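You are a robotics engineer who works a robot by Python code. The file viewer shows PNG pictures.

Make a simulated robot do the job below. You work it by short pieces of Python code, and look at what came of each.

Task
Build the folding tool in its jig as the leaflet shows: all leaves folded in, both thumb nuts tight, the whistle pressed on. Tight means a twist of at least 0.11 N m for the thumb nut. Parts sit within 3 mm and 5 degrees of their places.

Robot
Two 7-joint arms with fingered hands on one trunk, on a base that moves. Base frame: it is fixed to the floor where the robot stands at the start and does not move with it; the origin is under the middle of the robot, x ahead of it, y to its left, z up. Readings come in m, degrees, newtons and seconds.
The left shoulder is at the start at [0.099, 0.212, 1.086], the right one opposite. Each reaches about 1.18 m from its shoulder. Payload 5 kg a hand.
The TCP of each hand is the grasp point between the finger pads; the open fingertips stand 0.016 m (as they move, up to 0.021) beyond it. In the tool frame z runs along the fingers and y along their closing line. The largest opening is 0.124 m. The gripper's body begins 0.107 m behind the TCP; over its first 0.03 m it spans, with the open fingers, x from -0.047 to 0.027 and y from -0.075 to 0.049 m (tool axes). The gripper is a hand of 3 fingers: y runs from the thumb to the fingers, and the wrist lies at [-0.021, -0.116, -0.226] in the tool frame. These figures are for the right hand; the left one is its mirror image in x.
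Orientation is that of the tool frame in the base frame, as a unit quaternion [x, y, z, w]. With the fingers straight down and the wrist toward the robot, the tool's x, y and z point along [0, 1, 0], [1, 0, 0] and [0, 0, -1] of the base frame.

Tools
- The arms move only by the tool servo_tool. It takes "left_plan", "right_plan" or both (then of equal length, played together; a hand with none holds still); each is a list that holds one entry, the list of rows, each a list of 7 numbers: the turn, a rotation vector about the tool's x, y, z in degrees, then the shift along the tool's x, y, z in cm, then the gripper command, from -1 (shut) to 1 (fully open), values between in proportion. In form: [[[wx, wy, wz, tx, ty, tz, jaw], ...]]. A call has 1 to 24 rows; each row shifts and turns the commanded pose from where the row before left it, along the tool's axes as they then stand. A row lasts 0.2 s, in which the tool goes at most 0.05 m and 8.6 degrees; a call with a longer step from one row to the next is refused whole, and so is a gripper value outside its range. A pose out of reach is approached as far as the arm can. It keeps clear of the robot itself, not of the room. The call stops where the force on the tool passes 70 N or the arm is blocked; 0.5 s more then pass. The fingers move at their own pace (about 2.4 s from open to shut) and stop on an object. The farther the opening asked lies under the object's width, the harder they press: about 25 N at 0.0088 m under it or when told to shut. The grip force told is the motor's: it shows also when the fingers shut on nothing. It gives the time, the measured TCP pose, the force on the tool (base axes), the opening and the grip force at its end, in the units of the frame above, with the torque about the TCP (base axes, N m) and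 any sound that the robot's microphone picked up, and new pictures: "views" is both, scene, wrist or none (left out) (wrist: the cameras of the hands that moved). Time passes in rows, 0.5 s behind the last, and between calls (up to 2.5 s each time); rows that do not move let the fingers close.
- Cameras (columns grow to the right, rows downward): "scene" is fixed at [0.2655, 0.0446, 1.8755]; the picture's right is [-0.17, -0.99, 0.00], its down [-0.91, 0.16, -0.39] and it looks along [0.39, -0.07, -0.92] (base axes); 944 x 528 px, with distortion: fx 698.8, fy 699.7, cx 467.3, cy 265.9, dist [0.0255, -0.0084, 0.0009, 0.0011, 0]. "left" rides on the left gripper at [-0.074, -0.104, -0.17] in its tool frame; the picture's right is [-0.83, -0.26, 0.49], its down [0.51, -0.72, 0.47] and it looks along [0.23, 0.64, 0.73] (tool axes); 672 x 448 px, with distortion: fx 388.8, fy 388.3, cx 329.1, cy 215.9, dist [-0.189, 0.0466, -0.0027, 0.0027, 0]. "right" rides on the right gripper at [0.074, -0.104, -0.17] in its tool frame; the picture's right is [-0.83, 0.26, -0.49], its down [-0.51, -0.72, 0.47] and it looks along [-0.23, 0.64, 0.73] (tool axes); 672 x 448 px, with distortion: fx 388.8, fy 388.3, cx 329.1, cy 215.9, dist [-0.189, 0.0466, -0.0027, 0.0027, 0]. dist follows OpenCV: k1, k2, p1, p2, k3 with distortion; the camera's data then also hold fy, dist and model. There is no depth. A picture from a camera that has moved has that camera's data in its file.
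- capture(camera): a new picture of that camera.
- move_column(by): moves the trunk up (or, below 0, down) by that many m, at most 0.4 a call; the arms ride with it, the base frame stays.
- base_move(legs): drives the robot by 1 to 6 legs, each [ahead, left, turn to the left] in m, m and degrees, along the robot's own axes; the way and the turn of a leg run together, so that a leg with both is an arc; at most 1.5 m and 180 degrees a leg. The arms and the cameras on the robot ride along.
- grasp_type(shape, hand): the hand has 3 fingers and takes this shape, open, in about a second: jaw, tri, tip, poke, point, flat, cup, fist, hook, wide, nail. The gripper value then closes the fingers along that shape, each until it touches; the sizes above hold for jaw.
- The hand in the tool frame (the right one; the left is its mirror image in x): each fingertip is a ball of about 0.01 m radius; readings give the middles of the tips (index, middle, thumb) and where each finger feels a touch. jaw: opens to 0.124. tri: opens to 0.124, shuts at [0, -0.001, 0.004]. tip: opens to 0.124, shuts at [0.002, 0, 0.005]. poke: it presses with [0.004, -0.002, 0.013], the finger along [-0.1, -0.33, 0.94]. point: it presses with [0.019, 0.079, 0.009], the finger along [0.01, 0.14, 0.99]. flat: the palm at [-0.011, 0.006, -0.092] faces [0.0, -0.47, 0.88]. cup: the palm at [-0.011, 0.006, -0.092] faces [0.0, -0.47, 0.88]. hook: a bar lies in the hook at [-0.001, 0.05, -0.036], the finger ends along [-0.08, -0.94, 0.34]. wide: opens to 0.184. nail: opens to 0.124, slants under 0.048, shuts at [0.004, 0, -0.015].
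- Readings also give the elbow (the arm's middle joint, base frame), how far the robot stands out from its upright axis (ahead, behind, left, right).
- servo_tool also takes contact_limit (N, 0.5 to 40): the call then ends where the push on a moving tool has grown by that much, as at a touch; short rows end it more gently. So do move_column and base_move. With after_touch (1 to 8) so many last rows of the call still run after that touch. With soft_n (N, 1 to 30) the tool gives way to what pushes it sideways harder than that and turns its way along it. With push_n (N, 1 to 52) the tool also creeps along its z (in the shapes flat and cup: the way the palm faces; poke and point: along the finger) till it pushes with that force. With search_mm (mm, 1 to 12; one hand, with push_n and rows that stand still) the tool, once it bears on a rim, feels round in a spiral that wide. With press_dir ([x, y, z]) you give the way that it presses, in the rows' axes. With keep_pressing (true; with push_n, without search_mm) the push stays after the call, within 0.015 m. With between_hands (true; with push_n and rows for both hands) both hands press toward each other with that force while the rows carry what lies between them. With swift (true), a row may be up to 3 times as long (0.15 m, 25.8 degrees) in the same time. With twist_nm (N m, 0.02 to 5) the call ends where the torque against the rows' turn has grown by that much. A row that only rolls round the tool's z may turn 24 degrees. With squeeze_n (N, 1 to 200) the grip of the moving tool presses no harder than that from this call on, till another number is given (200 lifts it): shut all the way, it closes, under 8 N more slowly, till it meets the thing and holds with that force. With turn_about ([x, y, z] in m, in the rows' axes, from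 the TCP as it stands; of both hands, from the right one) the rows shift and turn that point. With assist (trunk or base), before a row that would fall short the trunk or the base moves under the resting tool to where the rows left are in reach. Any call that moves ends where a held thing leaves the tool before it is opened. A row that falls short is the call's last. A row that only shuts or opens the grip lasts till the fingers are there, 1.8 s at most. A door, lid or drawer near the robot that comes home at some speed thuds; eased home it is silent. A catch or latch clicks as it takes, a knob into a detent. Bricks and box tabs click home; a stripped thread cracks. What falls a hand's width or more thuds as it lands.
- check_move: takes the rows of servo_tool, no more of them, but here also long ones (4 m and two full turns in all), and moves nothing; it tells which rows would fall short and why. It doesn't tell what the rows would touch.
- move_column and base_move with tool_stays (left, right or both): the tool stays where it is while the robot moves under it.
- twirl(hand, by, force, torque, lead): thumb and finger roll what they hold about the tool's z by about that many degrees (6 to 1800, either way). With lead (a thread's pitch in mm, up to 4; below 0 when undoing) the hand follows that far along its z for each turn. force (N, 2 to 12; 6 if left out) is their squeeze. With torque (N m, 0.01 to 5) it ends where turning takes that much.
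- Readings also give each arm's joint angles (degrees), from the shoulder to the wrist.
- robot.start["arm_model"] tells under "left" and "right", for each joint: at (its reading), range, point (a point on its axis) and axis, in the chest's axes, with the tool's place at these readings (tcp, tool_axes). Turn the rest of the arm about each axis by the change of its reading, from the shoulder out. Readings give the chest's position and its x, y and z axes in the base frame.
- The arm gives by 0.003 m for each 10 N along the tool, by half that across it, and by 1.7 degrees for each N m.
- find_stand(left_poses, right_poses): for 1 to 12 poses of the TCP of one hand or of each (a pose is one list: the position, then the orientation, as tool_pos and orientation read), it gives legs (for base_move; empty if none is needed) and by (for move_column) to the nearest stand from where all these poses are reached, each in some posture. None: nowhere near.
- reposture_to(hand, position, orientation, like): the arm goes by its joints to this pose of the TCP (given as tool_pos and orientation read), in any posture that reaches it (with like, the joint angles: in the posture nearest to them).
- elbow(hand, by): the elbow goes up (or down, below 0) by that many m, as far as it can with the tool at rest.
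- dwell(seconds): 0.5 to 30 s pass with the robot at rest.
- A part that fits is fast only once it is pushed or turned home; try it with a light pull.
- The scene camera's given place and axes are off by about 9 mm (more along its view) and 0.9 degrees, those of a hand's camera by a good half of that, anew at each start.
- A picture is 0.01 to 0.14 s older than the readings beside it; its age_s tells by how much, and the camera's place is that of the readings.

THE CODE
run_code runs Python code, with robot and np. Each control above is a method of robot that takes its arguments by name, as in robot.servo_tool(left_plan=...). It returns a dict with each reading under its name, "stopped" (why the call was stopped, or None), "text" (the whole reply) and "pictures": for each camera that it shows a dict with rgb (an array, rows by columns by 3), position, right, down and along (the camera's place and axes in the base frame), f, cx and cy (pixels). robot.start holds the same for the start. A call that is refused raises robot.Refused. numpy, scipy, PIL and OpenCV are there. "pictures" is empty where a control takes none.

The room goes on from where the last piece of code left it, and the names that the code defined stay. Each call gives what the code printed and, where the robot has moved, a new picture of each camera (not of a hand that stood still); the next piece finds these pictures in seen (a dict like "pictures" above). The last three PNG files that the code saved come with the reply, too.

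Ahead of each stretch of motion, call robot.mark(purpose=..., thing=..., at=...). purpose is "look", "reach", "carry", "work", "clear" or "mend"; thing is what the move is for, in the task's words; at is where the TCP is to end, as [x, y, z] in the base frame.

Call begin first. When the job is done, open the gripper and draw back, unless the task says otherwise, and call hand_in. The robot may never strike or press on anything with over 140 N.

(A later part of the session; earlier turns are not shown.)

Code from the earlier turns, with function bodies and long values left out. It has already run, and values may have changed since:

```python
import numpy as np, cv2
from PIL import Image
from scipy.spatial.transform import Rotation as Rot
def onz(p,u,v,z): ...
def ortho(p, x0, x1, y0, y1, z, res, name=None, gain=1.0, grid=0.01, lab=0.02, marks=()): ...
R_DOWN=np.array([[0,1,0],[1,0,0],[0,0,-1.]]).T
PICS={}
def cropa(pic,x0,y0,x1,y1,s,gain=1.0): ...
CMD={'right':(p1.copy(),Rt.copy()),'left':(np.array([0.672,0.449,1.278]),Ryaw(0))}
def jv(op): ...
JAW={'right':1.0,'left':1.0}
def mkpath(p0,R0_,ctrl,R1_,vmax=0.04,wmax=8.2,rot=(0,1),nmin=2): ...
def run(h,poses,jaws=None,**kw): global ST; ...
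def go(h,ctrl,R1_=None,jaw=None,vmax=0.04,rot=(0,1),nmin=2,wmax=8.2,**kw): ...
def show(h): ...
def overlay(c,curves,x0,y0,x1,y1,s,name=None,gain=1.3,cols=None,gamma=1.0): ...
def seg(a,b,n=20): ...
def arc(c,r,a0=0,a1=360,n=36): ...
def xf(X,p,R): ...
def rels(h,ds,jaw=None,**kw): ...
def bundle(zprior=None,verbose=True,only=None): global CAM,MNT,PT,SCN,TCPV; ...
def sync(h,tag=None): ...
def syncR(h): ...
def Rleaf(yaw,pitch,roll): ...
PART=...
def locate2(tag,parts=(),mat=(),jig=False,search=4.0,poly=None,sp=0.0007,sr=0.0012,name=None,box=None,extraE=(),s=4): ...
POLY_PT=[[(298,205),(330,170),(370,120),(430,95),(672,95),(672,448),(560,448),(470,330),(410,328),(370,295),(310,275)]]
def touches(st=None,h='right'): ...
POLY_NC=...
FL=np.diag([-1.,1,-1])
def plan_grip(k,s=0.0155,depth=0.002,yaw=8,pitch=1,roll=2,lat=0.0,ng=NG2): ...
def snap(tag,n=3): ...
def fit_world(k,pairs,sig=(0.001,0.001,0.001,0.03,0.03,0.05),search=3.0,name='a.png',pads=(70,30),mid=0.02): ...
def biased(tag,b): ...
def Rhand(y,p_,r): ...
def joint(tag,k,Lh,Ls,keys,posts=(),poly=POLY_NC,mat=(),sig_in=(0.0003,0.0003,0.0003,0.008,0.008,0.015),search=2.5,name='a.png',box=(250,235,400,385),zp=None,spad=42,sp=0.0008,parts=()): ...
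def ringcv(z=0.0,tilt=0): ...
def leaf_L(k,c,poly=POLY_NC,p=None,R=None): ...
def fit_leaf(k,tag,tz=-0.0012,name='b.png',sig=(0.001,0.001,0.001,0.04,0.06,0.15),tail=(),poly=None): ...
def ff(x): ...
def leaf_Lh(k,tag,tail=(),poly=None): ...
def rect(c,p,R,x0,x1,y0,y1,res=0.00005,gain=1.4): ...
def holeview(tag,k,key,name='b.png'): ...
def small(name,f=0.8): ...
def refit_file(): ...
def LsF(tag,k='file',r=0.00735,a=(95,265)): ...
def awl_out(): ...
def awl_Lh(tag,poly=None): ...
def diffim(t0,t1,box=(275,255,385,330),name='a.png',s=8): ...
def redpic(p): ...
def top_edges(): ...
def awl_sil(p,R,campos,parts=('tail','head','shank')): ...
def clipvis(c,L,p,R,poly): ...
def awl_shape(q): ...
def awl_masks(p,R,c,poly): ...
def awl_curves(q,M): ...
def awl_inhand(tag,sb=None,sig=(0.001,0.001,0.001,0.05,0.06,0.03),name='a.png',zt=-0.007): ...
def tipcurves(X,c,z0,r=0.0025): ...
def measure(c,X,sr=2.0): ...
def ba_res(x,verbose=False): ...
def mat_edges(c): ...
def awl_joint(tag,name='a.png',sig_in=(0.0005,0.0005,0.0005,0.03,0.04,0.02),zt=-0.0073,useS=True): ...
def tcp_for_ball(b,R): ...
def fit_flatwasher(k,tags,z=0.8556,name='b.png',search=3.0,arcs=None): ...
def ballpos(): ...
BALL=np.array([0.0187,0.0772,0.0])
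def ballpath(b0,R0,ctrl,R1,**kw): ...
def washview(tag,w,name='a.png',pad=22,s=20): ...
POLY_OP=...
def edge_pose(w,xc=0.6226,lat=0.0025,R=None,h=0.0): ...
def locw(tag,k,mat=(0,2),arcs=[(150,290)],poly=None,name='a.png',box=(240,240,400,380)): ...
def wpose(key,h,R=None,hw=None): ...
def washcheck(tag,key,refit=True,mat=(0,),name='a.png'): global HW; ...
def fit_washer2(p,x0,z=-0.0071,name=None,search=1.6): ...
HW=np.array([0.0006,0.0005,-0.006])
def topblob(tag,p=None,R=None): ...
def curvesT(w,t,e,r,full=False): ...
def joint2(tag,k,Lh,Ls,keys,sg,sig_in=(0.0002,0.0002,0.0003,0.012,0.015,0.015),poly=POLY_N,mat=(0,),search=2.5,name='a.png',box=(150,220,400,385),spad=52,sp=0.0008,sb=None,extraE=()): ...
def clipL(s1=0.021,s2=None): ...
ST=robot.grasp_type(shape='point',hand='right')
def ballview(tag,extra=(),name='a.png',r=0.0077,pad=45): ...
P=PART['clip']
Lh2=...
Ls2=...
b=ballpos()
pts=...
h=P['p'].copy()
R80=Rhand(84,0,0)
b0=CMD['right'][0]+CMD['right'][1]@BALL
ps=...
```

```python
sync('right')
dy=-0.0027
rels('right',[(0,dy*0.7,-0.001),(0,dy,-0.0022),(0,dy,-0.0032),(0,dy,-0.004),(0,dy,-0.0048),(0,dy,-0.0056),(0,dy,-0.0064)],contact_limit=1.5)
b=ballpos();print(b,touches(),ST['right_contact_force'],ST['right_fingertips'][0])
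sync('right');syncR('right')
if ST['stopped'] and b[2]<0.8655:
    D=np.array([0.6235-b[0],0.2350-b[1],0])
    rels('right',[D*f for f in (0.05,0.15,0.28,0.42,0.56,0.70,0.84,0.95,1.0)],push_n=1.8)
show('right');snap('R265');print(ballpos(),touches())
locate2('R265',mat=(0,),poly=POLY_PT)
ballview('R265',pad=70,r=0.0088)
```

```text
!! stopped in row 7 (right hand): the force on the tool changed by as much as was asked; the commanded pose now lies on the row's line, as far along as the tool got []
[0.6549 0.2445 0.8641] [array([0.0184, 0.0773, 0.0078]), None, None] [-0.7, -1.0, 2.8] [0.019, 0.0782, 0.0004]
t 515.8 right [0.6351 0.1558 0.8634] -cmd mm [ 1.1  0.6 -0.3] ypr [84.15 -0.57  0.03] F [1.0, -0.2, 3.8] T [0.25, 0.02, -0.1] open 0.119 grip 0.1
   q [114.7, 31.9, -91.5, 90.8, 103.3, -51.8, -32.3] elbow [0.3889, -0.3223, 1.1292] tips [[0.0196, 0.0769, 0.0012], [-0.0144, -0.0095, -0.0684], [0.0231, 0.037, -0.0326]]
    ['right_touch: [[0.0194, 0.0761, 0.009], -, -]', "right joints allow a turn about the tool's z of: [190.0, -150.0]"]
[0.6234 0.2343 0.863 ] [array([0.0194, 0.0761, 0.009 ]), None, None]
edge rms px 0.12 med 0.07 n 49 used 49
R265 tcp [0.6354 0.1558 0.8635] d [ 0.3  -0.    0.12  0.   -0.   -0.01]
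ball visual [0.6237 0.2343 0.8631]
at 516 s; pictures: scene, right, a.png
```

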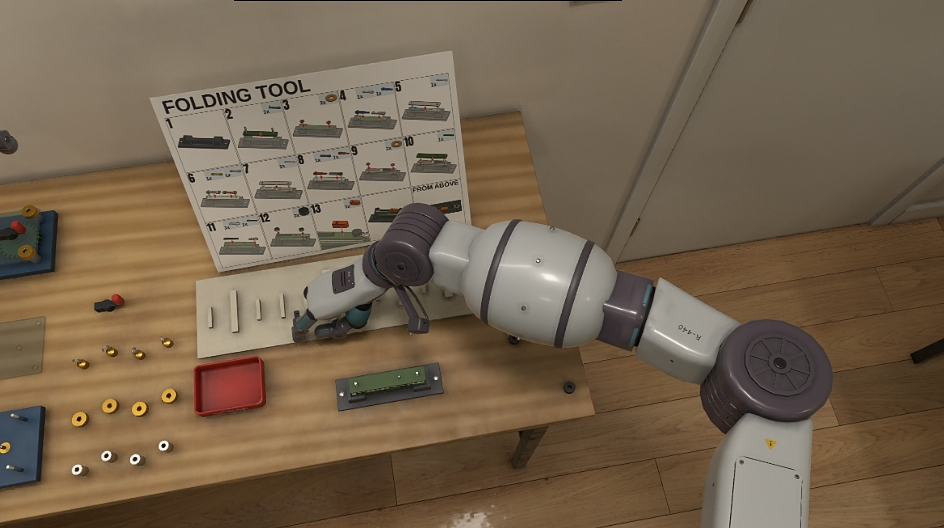

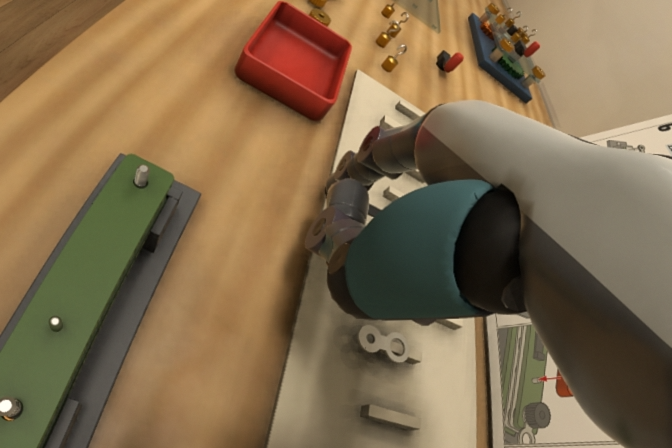

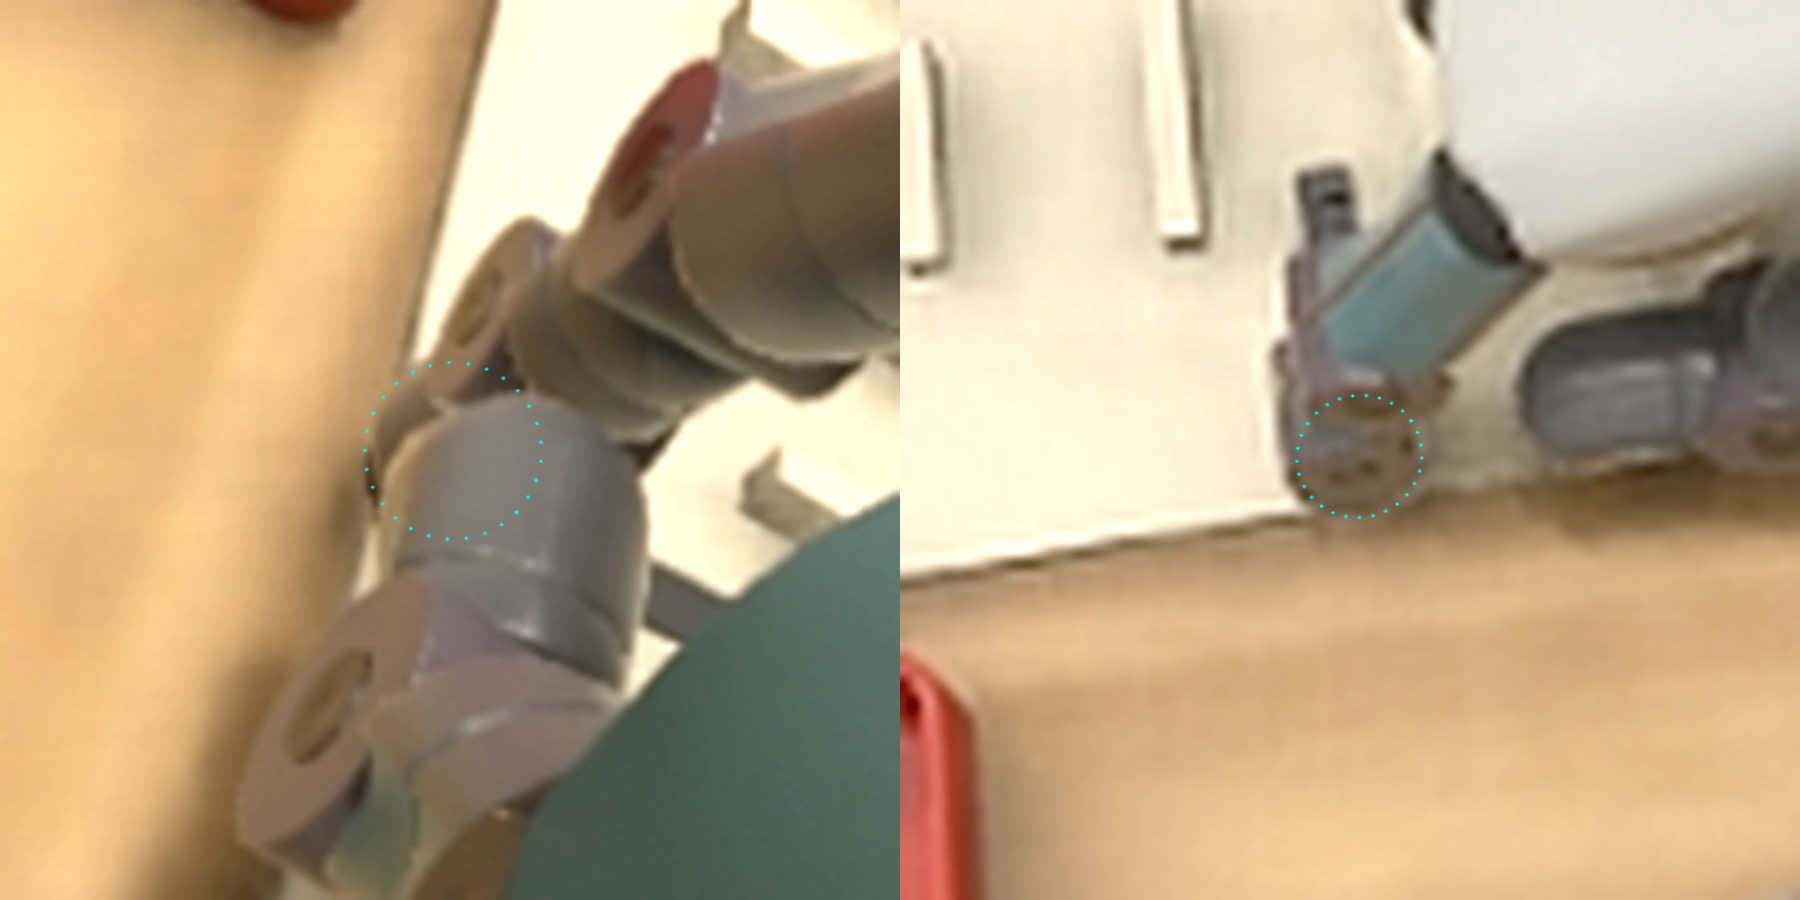

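```python
c0=CMD['right'][0].copy()
rels('right',[(-0.002,0,0),(-0.0045,0,0.0002),(-0.007,0,0.0003),(-0.0092,0,0.0003),(-0.0105,0,0.0003),(-0.0105,0,0.0003)])
print(ballpos(),touches(),ST['right_contact_force'])
sync('right');p0=CMD['right'][0]
Rg=Rhand(88,2,4)
robot.mark(purpose='reach',thing='clip',at=[0.616,0.235,0.847])
go('right',[p0+[0,0,0.02],p0+[0,0.01,0.036],[0.6165,0.2335,0.898]],Rg,vmax=0.022,rot=(0.4,1),nmin=5)
ST=robot.grasp_type(shape='nail',hand='right');JAW['right']=1.0
show('right');snap('R266')
Image.fromarray(np.hstack([cropa(PICS['R266'],230,220,410,400,5,1.4),cropa(PICS['SR266'],265,295,340,370,12,1.4)])).save('a.png')
```

```text
[0.6122 0.2344 0.861 ] [array([0.0166, 0.0784, 0.0077]), None, None] [-1.2, -0.1, -0.2]
t 520.1 right [0.6166 0.2346 0.8973] -cmd mm [ 0.1  1.1 -0.7] ypr [88.37  2.47  3.98] F [0.0, 0.0, 0.4] T [0.01, 0.01, -0.01] open 0.1117 grip 0.1
   q [116.9, 22.6, -90.5, 85.7, 106.3, -58.3, -29.9] elbow [0.4199, -0.251, 1.1472] tips [[0.0002, 0.071, 0.0028], [-0.0131, -0.0056, -0.0575], [0.0022, -0.0651, 0.0044]]
at 521 s; pictures: scene, right, a.png
```

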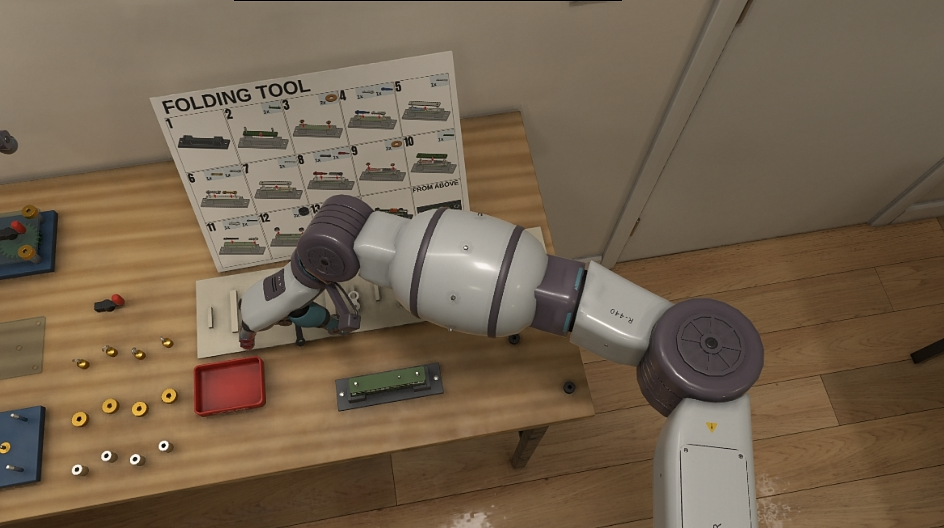

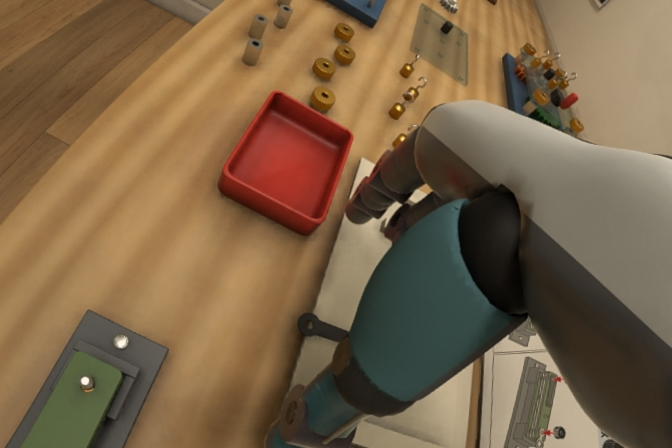

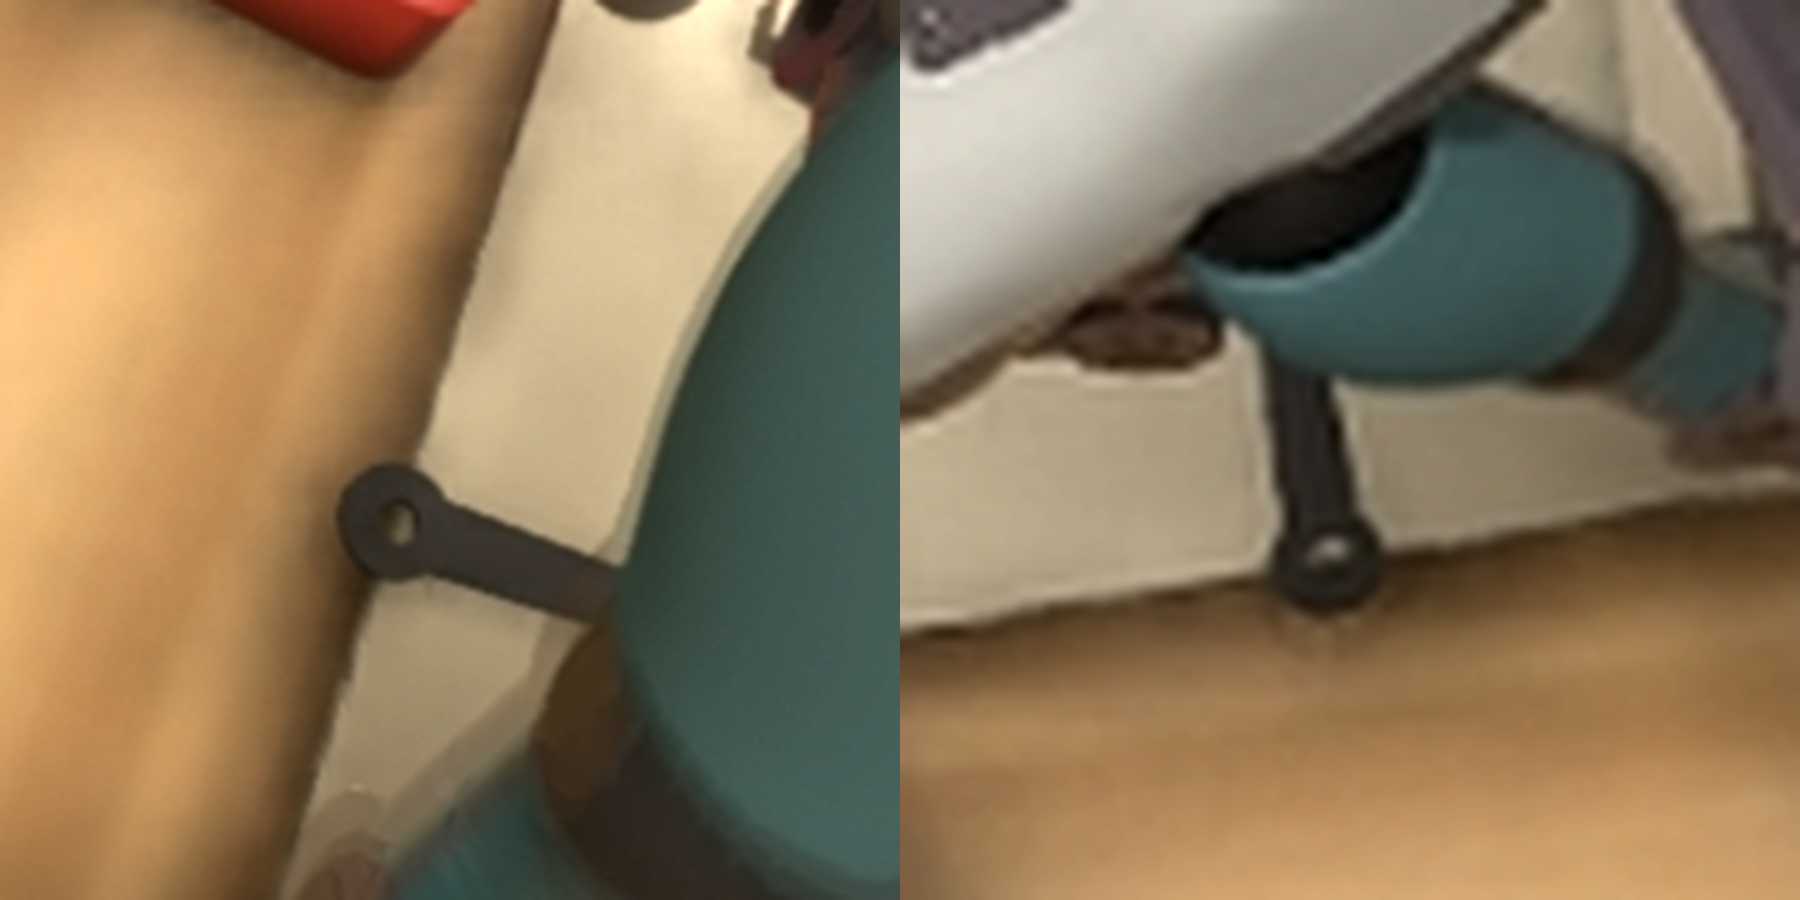

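```python
POLY_OP2=[[(335,205),(385,145),(420,100),(470,95),(672,150),(672,448),(255,448),(280,385),(335,350),(355,300),(385,240),(345,225)],[(295,308),(325,308),(345,345),(295,345)]]
locate2('R266',mat=(0,),jig=True,poly=POLY_OP2)
h=onz(CAM['R266'],308.5,324,0.8556);print(h)
P['p']=h;P['R']=Rleaf(0.03,0,0)
fit_world('clip',[('R266',clipL(0.019)),(biased('SR266',(0,0)),clipL(0.024))],sig=(0.002,0.002,0.0002,0.1,0.003,0.003),search=3,pads=(45,30),mid=0.01,name='b.png')
print(xf([0.046,0,0],P['p'],P['R']))
c=CAM['SR265'];print(onz(c,291+(1322-900-450+0.5)/(900/84)+8,0,0.857) if 0 else '')
ortho(CAM['SR265'],0.60,0.70,0.19,0.29,0.857,0.0001,'a.png',gain=1.2,lab=0.01,marks=[xf([0.046,0,0],P['p'],P['R'])[0]]);
```

```text
edge rms px 0.17 med 0.10 n 124 used 124
R266 tcp [0.6168 0.2341 0.8976] d [ 0.2  -0.46  0.26 -0.05  0.04  0.01]
[0.6198 0.2345 0.8556]
edge rms px 0.30 med 0.24 n 128 used 122
clip [0.6196 0.2347 0.8555] ypr [ 5.31 -0.03  0.05]
[[0.6654 0.2389 0.8555]]
at 521 s; pictures: b.png, a.png
```

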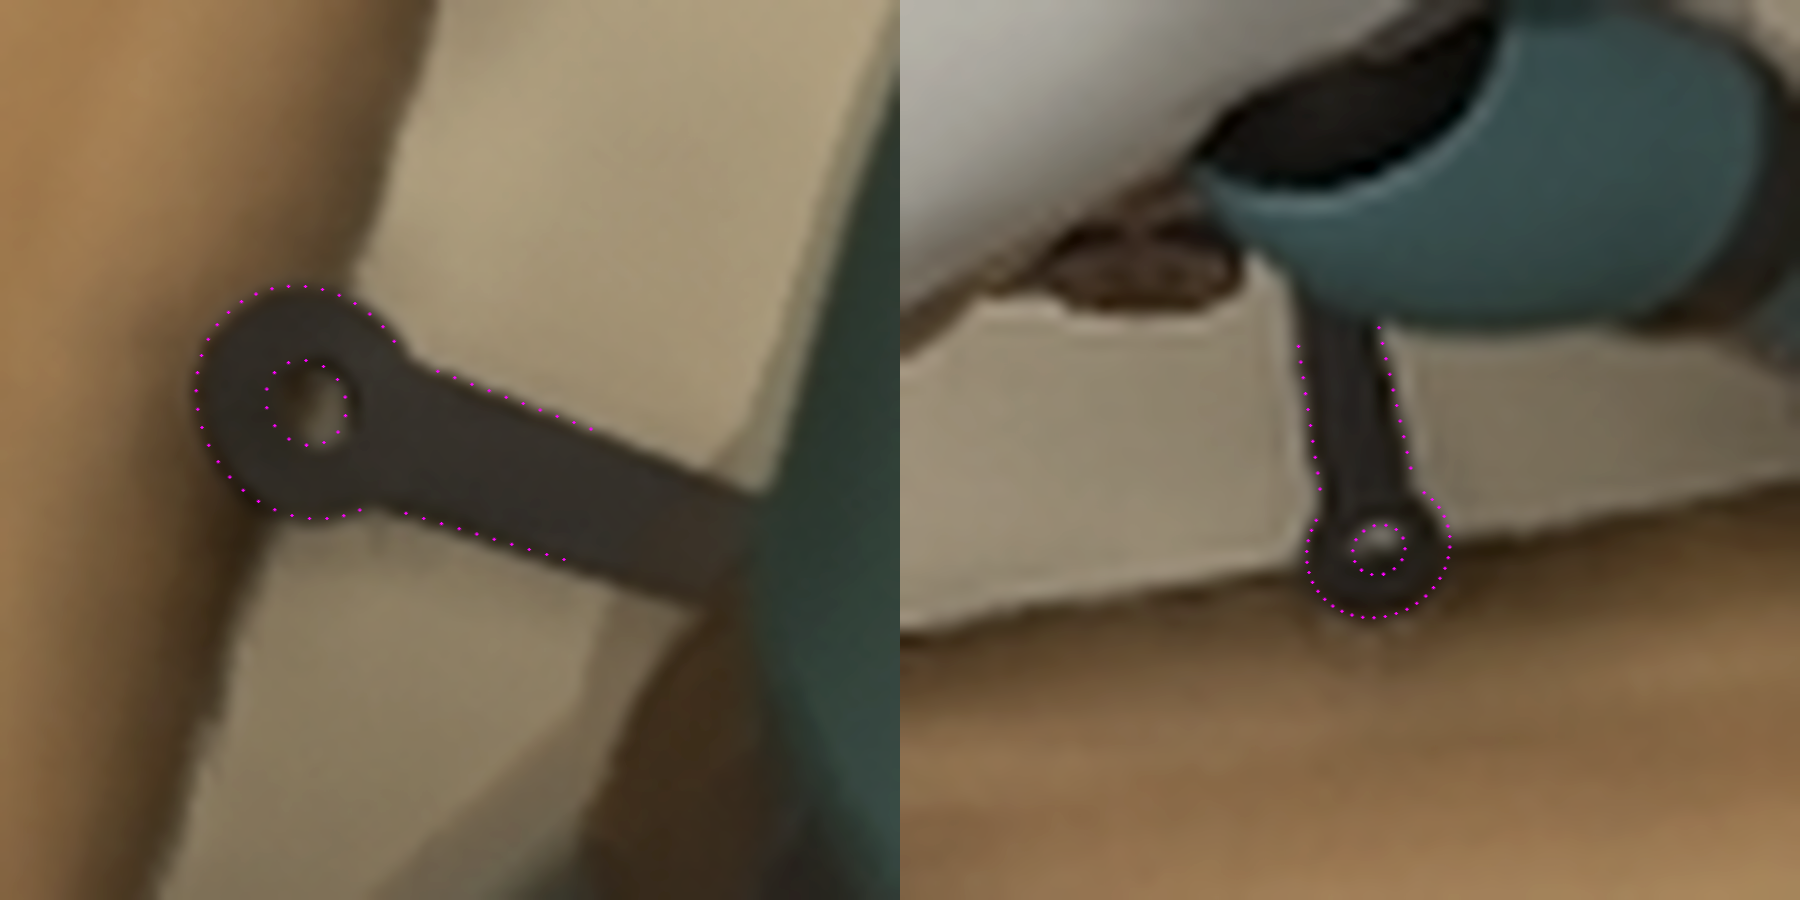

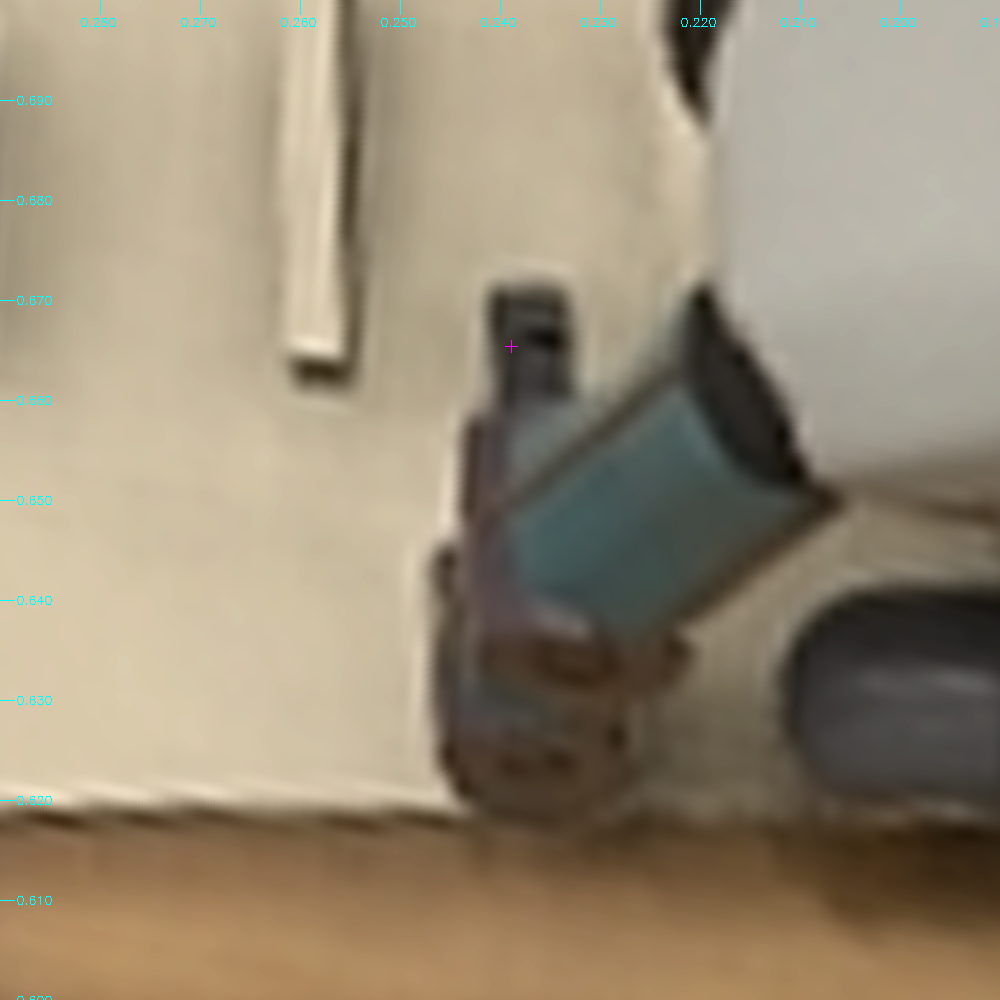

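```python
sync('right');syncR('right')
Rq=Rhand(88,9,0);BI=np.array([0.0002,0.071,0.003])
tq=lambda b:np.array(b)-Rq@BI
robot.mark(purpose='mend',thing='clip',at=list(np.round(tq([0.6635,0.2385,0.864]),4)))
p0=CMD['right'][0];e=tq([0.6800,0.2385,0.8685]);print(e)
go('right',[p0+[0.03,-0.035,0.004],e+[0,0,0.025],e],Rq,vmax=0.024,rot=(0.1,0.8))
show('right');snap('R267');print(ballpos())
locate2('R267',mat=(0,),poly=POLY_OP)
ballview('R267',[xf(X,P['p'],P['R']) for X in clipL(0.046)],r=0.0088,pad=60)
```

```text
[0.6778 0.1689 0.8826]
t 523.1 right [0.6773 0.1669 0.8821] -cmd mm [-0.5 -2.  -0.5] ypr [88.05  9.18  0.07] F [0.5, 0.8, -0.3] T [0.01, 0.04, -0.03] open 0.116 grip 0.1
   q [119.0, 23.2, -93.0, 78.8, 105.0, -62.7, -36.8] elbow [0.4205, -0.2536, 1.1594] tips [[0.0004, 0.071, 0.0028], [-0.0133, -0.0046, -0.057], [0.0002, -0.0719, 0.0018]]
    ["right joints allow a turn about the tool's z of: [210.0, -130.0]"]
[0.6793 0.2365 0.868 ]
edge rms px 0.12 med 0.09 n 79 used 78
R267 tcp [0.6778 0.1669 0.8821] d [ 0.48 -0.    0.04  0.01 -0.   -0.09]
ball visual [0.6799 0.2365 0.8681]
at 524 s; pictures: scene, right, a.png
```

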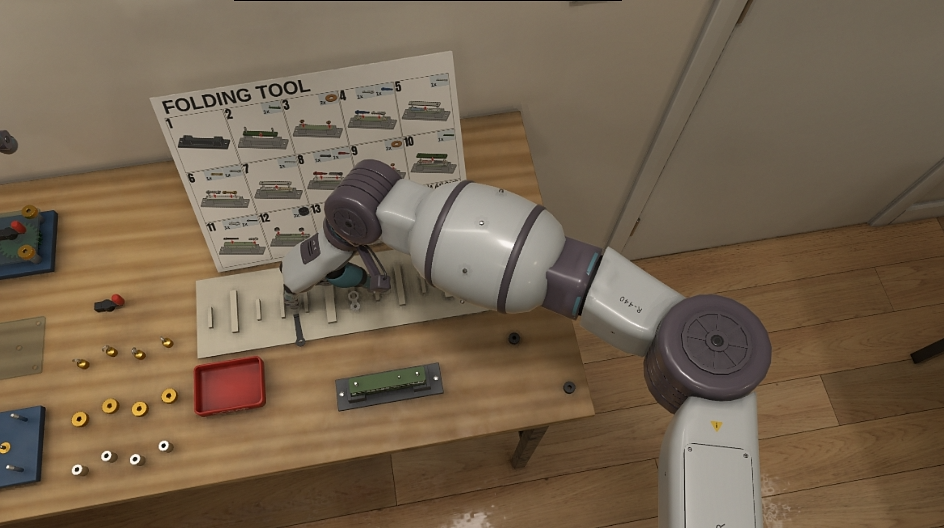

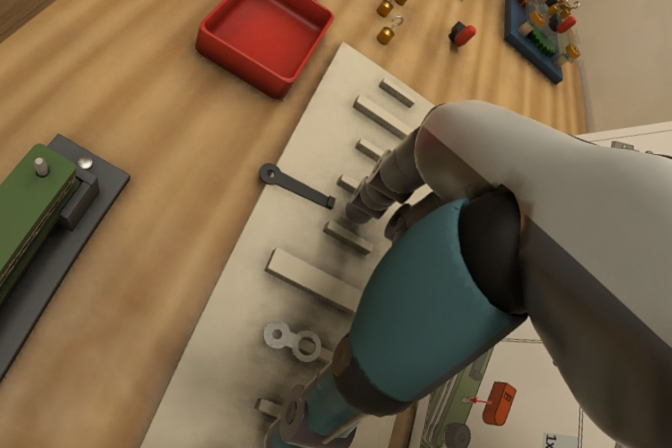

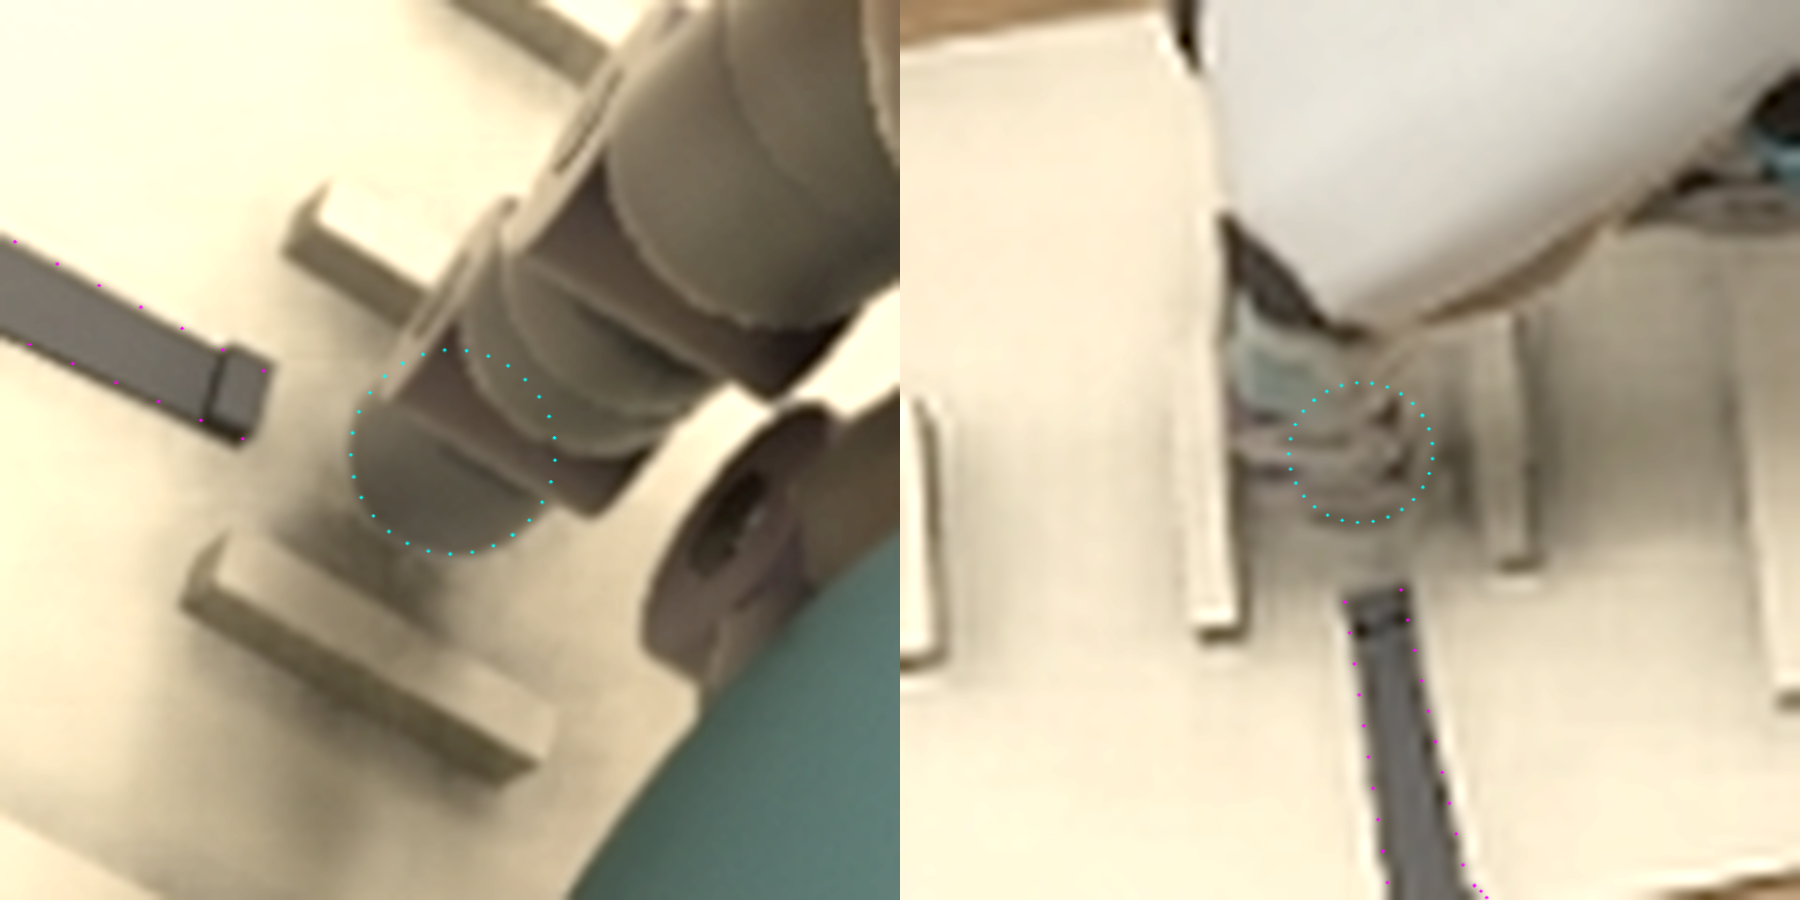

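```python
sync('right')
b=np.array([0.6797,0.2365,0.8681]);pts=[(0.678,0.2382,0.8658),(0.675,0.2390,0.8646),(0.6715,0.2390,0.8644),(0.668,0.2387,0.8644),(0.665,0.2384,0.8644),(0.6635,0.2383,0.8644)]
rels('right',[np.array(q)-b for q in pts],contact_limit=2.5)
show('right');snap('R268');print(ballpos(),touches())
locate2('R268',mat=(0,),jig=True,poly=POLY_OP+[np.array([(240,150),(290,150),(290,200),(240,200)],float)])
P['p']=P['p']+[-0.008,-0.0007,0]
fit_world('clip',[('R268',clipL(0.038)),(biased('SR268',(0,0)),clipL(0.036))],sig=(0.003,0.002,0.0002,0.1,0.003,0.003),search=4,pads=(60,30),mid=0.02,name='b.png')
```

```text
t 527.7 right [0.6606 0.1699 0.8803] -cmd mm [-0.5  1.2  1.9] ypr [88.05  9.18  0.07] F [0.5, 0.9, -0.7] T [0.01, 0.0, -0.06] open 0.116 grip 0.1
   q [118.9, 24.2, -93.2, 82.1, 103.7, -61.9, -34.4] elbow [0.4153, -0.2637, 1.1563] tips [[0.0004, 0.071, 0.0028], [-0.0133, -0.0046, -0.057], [0.0002, -0.0719, 0.0018]]
    ["right joints allow a turn about the tool's z of: [200.0, -130.0]"]
[0.6626 0.2395 0.8662] [None, None, None]
edge rms px 0.11 med 0.07 n 167 used 165
R268 tcp [0.6613 0.1694 0.8799] d [ 0.71 -0.49 -0.35  0.01  0.01 -0.08]
edge rms px 0.28 med 0.18 n 128 used 126
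clip [0.6116 0.235  0.8555] ypr [ 4.62 -0.05  0.09]
at 529 s; pictures: scene, right, b.png
```

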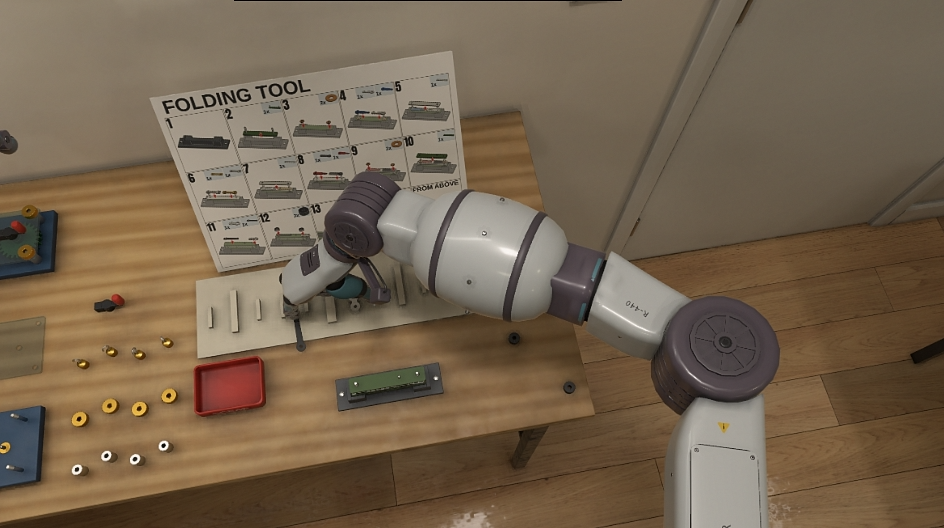

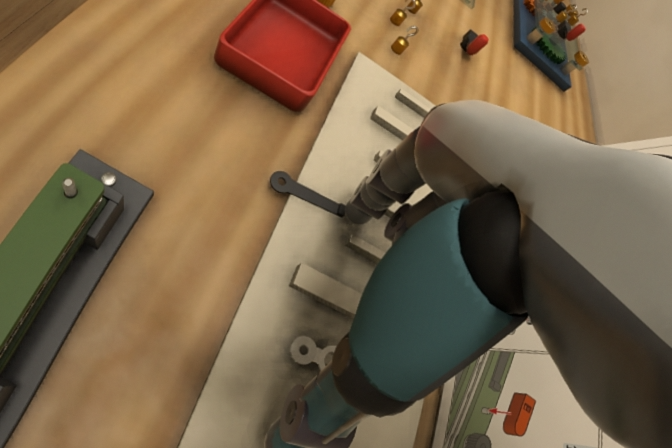

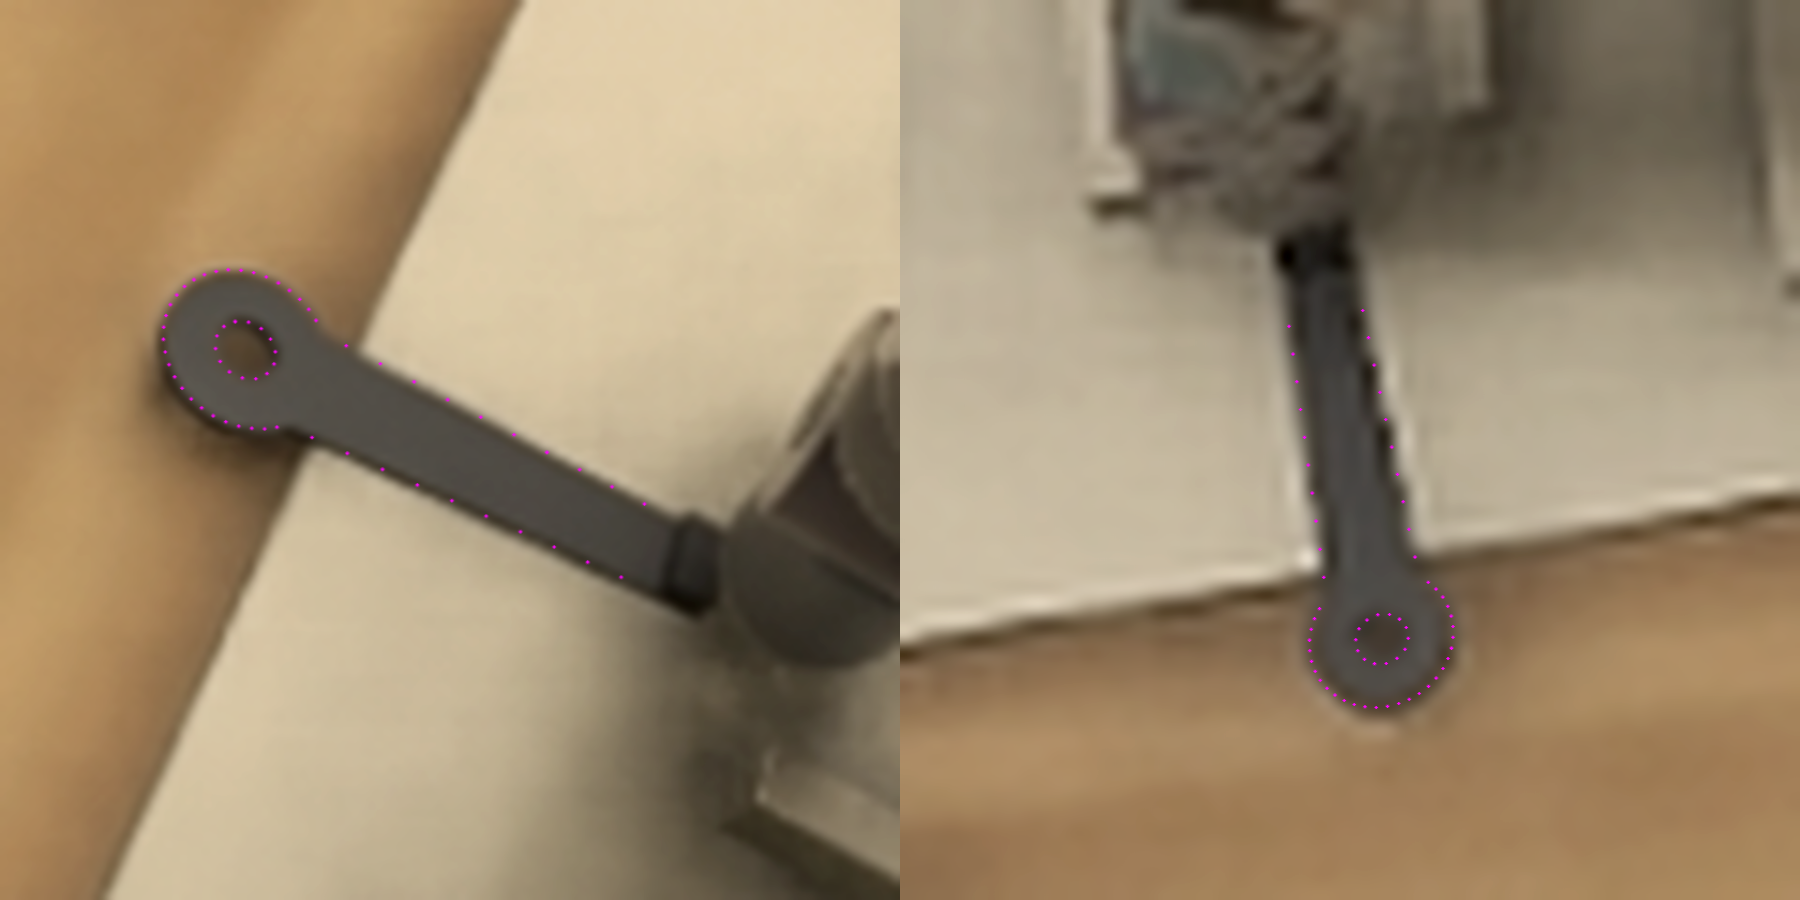

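```python
print(HW)
sync('right');syncR('right')
pg,Rg=plan_grip('clip',s=0.0,depth=0.0005,yaw=6,pitch=2,roll=-2,ng=np.array([0.0037,-0.001,-0.0080]))
print(pg,np.round(Rot.from_matrix(Rg@R_DOWN.T).as_euler('ZYX',degrees=True),1))
```

```text
[ 0.0006  0.0005 -0.006 ]
[0.615  0.2362 0.8469] [88.6 -1.9  2.2]
at 529 s; pictures: none, as the robot has not moved
```

```python
for k,Q in PART.items():
    if 'tp' in Q and 'tR' in Q:
        s=(Q['tR'].T@(np.array([0.003,-0.001,-0.008])-Q['tp']))
        print(k,Q['t'],np.round(Q['tp']*1000,1),np.round(Rot.from_matrix(FL@Q['tR']).as_euler('ZYX',degrees=True),1),'grip pt local',np.round(s*1000,1))
for t in ['R120','R121','R123','R221','R222','R234','R235','R257','R258']: print(t,np.round(PICS[t]['tips']*1000,1).tolist())
ims=[]
for t in ['R220','R222','R233','R235','R257']:
    ims.append(cropa(PICS[t],285,240,375,345,4,1.7))
Image.fromarray(np.hstack(ims)).save('a.png')
```

```text
blue 0.003 [18.1 -3.  -7.4] [ 7.1 -7.2  4.3] grip pt local [15.2  0.1 -1.3]
wrench 0.003 [17.3 -2.6 -7.3] [ 6.5 -1.1  3.8] grip pt local [14.4 -0.   0.5]
file 0.002 [19.4 -2.8 -7.6] [ 4.8 -1.   4.5] grip pt local [16.5  0.4  0.1]
yellow 0.003 [16.8 -0.7 -8.2] [ -0.8  -2.1 -19.5] grip pt local [13.8  0.1 -0.8]
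opener 0.003 [17.3 -3.3 -8.3] [10.  -3.1 10.3] grip pt local [14.5 -0.4 -1. ]
red 0.002 [-29.1   2.7  -8.3] [-180.     4.1    0.7] grip pt local [32.1  3.7  1.9]
clip 0.001 [ 3.7 -1.  -8.5] [ 6. -2. -2.] grip pt local [ 0.7 -0.1 -0.5]
liner1 0.0015 [68.4 -4.4 -5.5] [ 2.  -2.2  1.9] grip pt local [65.6  1.  -0.1]
liner2 0.0015 [25.  -3.6 -4.8] [ 5.  -7.6 -3.2] grip pt local [22.4  0.7  0.3]
top 0.0038 [47.5 -4.2 -3.9] [ 4.1 -4.8  1.6] grip pt local [44.8  0.   0.3]
R120 [[5.7, 14.1, -15.7], [-12.4, -3.8, -69.0], [2.7, -18.5, -15.6]]
R121 [[4.8, 14.9, -15.4], [-13.1, -3.2, -71.2], [2.5, -19.3, -16.7]]
R123 [[6.0, 14.3, -14.5], [-13.1, -3.2, -71.2], [3.2, -18.7, -15.5]]
R221 [[5.8, 10.8, -14.5], [-11.8, -3.1, -69.2], [1.9, -13.6, -17.2]]
R222 [[5.8, 10.8, -14.5], [-11.8, -3.1, -69.2], [1.9, -13.6, -17.2]]
R234 [[5.7, 11.9, -15.2], [-12.7, -2.3, -69.0], [2.6, -12.7, -17.6]]
R235 [[5.7, 11.9, -15.2], [-12.7, -2.3, -69.0], [2.6, -12.7, -17.6]]
R257 [[6.5, 8.1, -14.5], [-13.7, -4.0, -67.7], [3.5, -8.5, -16.8]]
R258 [[4.8, 16.8, -13.5], [-12.7, -4.2, -57.1], [2.5, -17.1, -17.3]]
at 529 s; pictures: a.png
```

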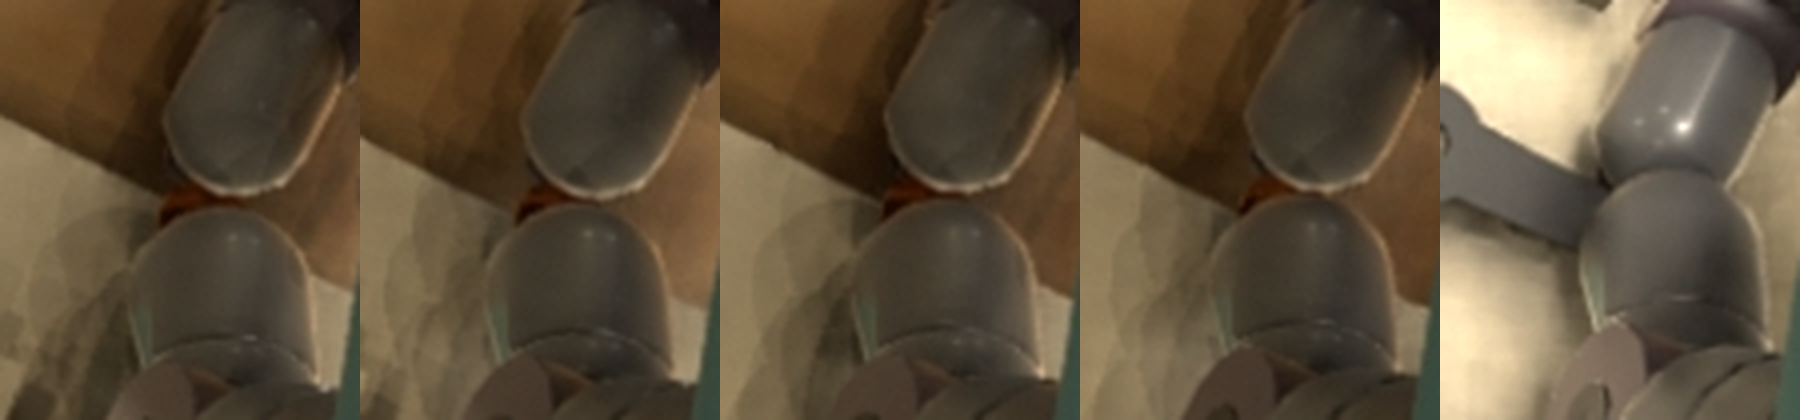

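```python
pg,Rg=plan_grip('clip',s=0.0,depth=0.0005,yaw=5,pitch=4,roll=0,ng=np.array([0.0038,-0.001,-0.0079]))
print(pg,np.round(Rot.from_matrix(Rg@R_DOWN.T).as_euler('ZYX',degrees=True),1))
robot.mark(purpose='reach',thing='clip',at=list(np.round(pg,4)))
p0,R0=CMD['right'];e=pg+[0,0,0.008]
ps=mkpath(p0,R0,[p0+[0.002,0.002,0.016],[0.635,0.20,0.900],[e[0],e[1],0.897],e],Rg,vmax=0.0135,rot=(0.15,0.8))
n=len(ps)-1;print(n,[np.round(p,3).tolist() for p,R in ps])
run('right',ps,[1.0]+[jv(0.0145)]*(n-1),squeeze_n=200)
show('right');snap('R269')
locate2('R269',mat=(0,),poly=POLY_NC)
tp,tR=TCPV['R269'];print('head in tool',tR.T@(P['p']-tp))
Image.fromarray(np.hstack([overlay(CAM['R269'],[xf(X,P['p'],P['R']) for X in clipL(0.04)],255,225,405,375,6,gain=1.6,gamma=0.8),overlay(CAM['SR269'],[xf(X,P['p'],P['R']) for X in clipL(0.04)],270,310,330,370,15,gain=1.4,gamma=0.8)])).save('a.png')
```

```text
[0.6148 0.236  0.8469] [89.6  0.3  3.9]
13 [[0.661, 0.17, 0.88], [0.661, 0.17, 0.882], [0.66, 0.172, 0.885], [0.657, 0.176, 0.89], [0.651, 0.184, 0.893], [0.644, 0.194, 0.895], [0.636, 0.204, 0.894], [0.629, 0.214, 0.891], [0.622, 0.224, 0.885], [0.618, 0.231, 0.876], [0.616, 0.235, 0.867], [0.615, 0.236, 0.861], [0.615, 0.236, 0.856], [0.615, 0.236, 0.855]]
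t 532.1 right [0.616  0.2355 0.8533] -cmd mm [ 1.2 -0.5 -1.6] ypr [89.42 -0.09  4.24] F [0.2, -0.3, -0.9] T [0.0, -0.09, -0.01] open 0.0372 grip 0.1
   q [113.4, 22.9, -90.6, 84.9, 106.4, -55.3, -34.0] elbow [0.417, -0.2539, 1.1148] tips [[0.0037, 0.0286, -0.0141], [-0.0141, -0.004, -0.0555], [0.0029, -0.0258, -0.0157]]
    ["right joints allow a turn about the tool's z of: [190.0, -140.0]"]
edge rms px 0.19 med 0.11 n 16 used 15
R269 tcp [0.6161 0.2355 0.8533] d [ 0.13  0.    0.05 -0.04  0.    0.1 ]
head in tool [ 0.0047 -0.0005 -0.0018]
at 533 s; pictures: scene, right, a.png
```

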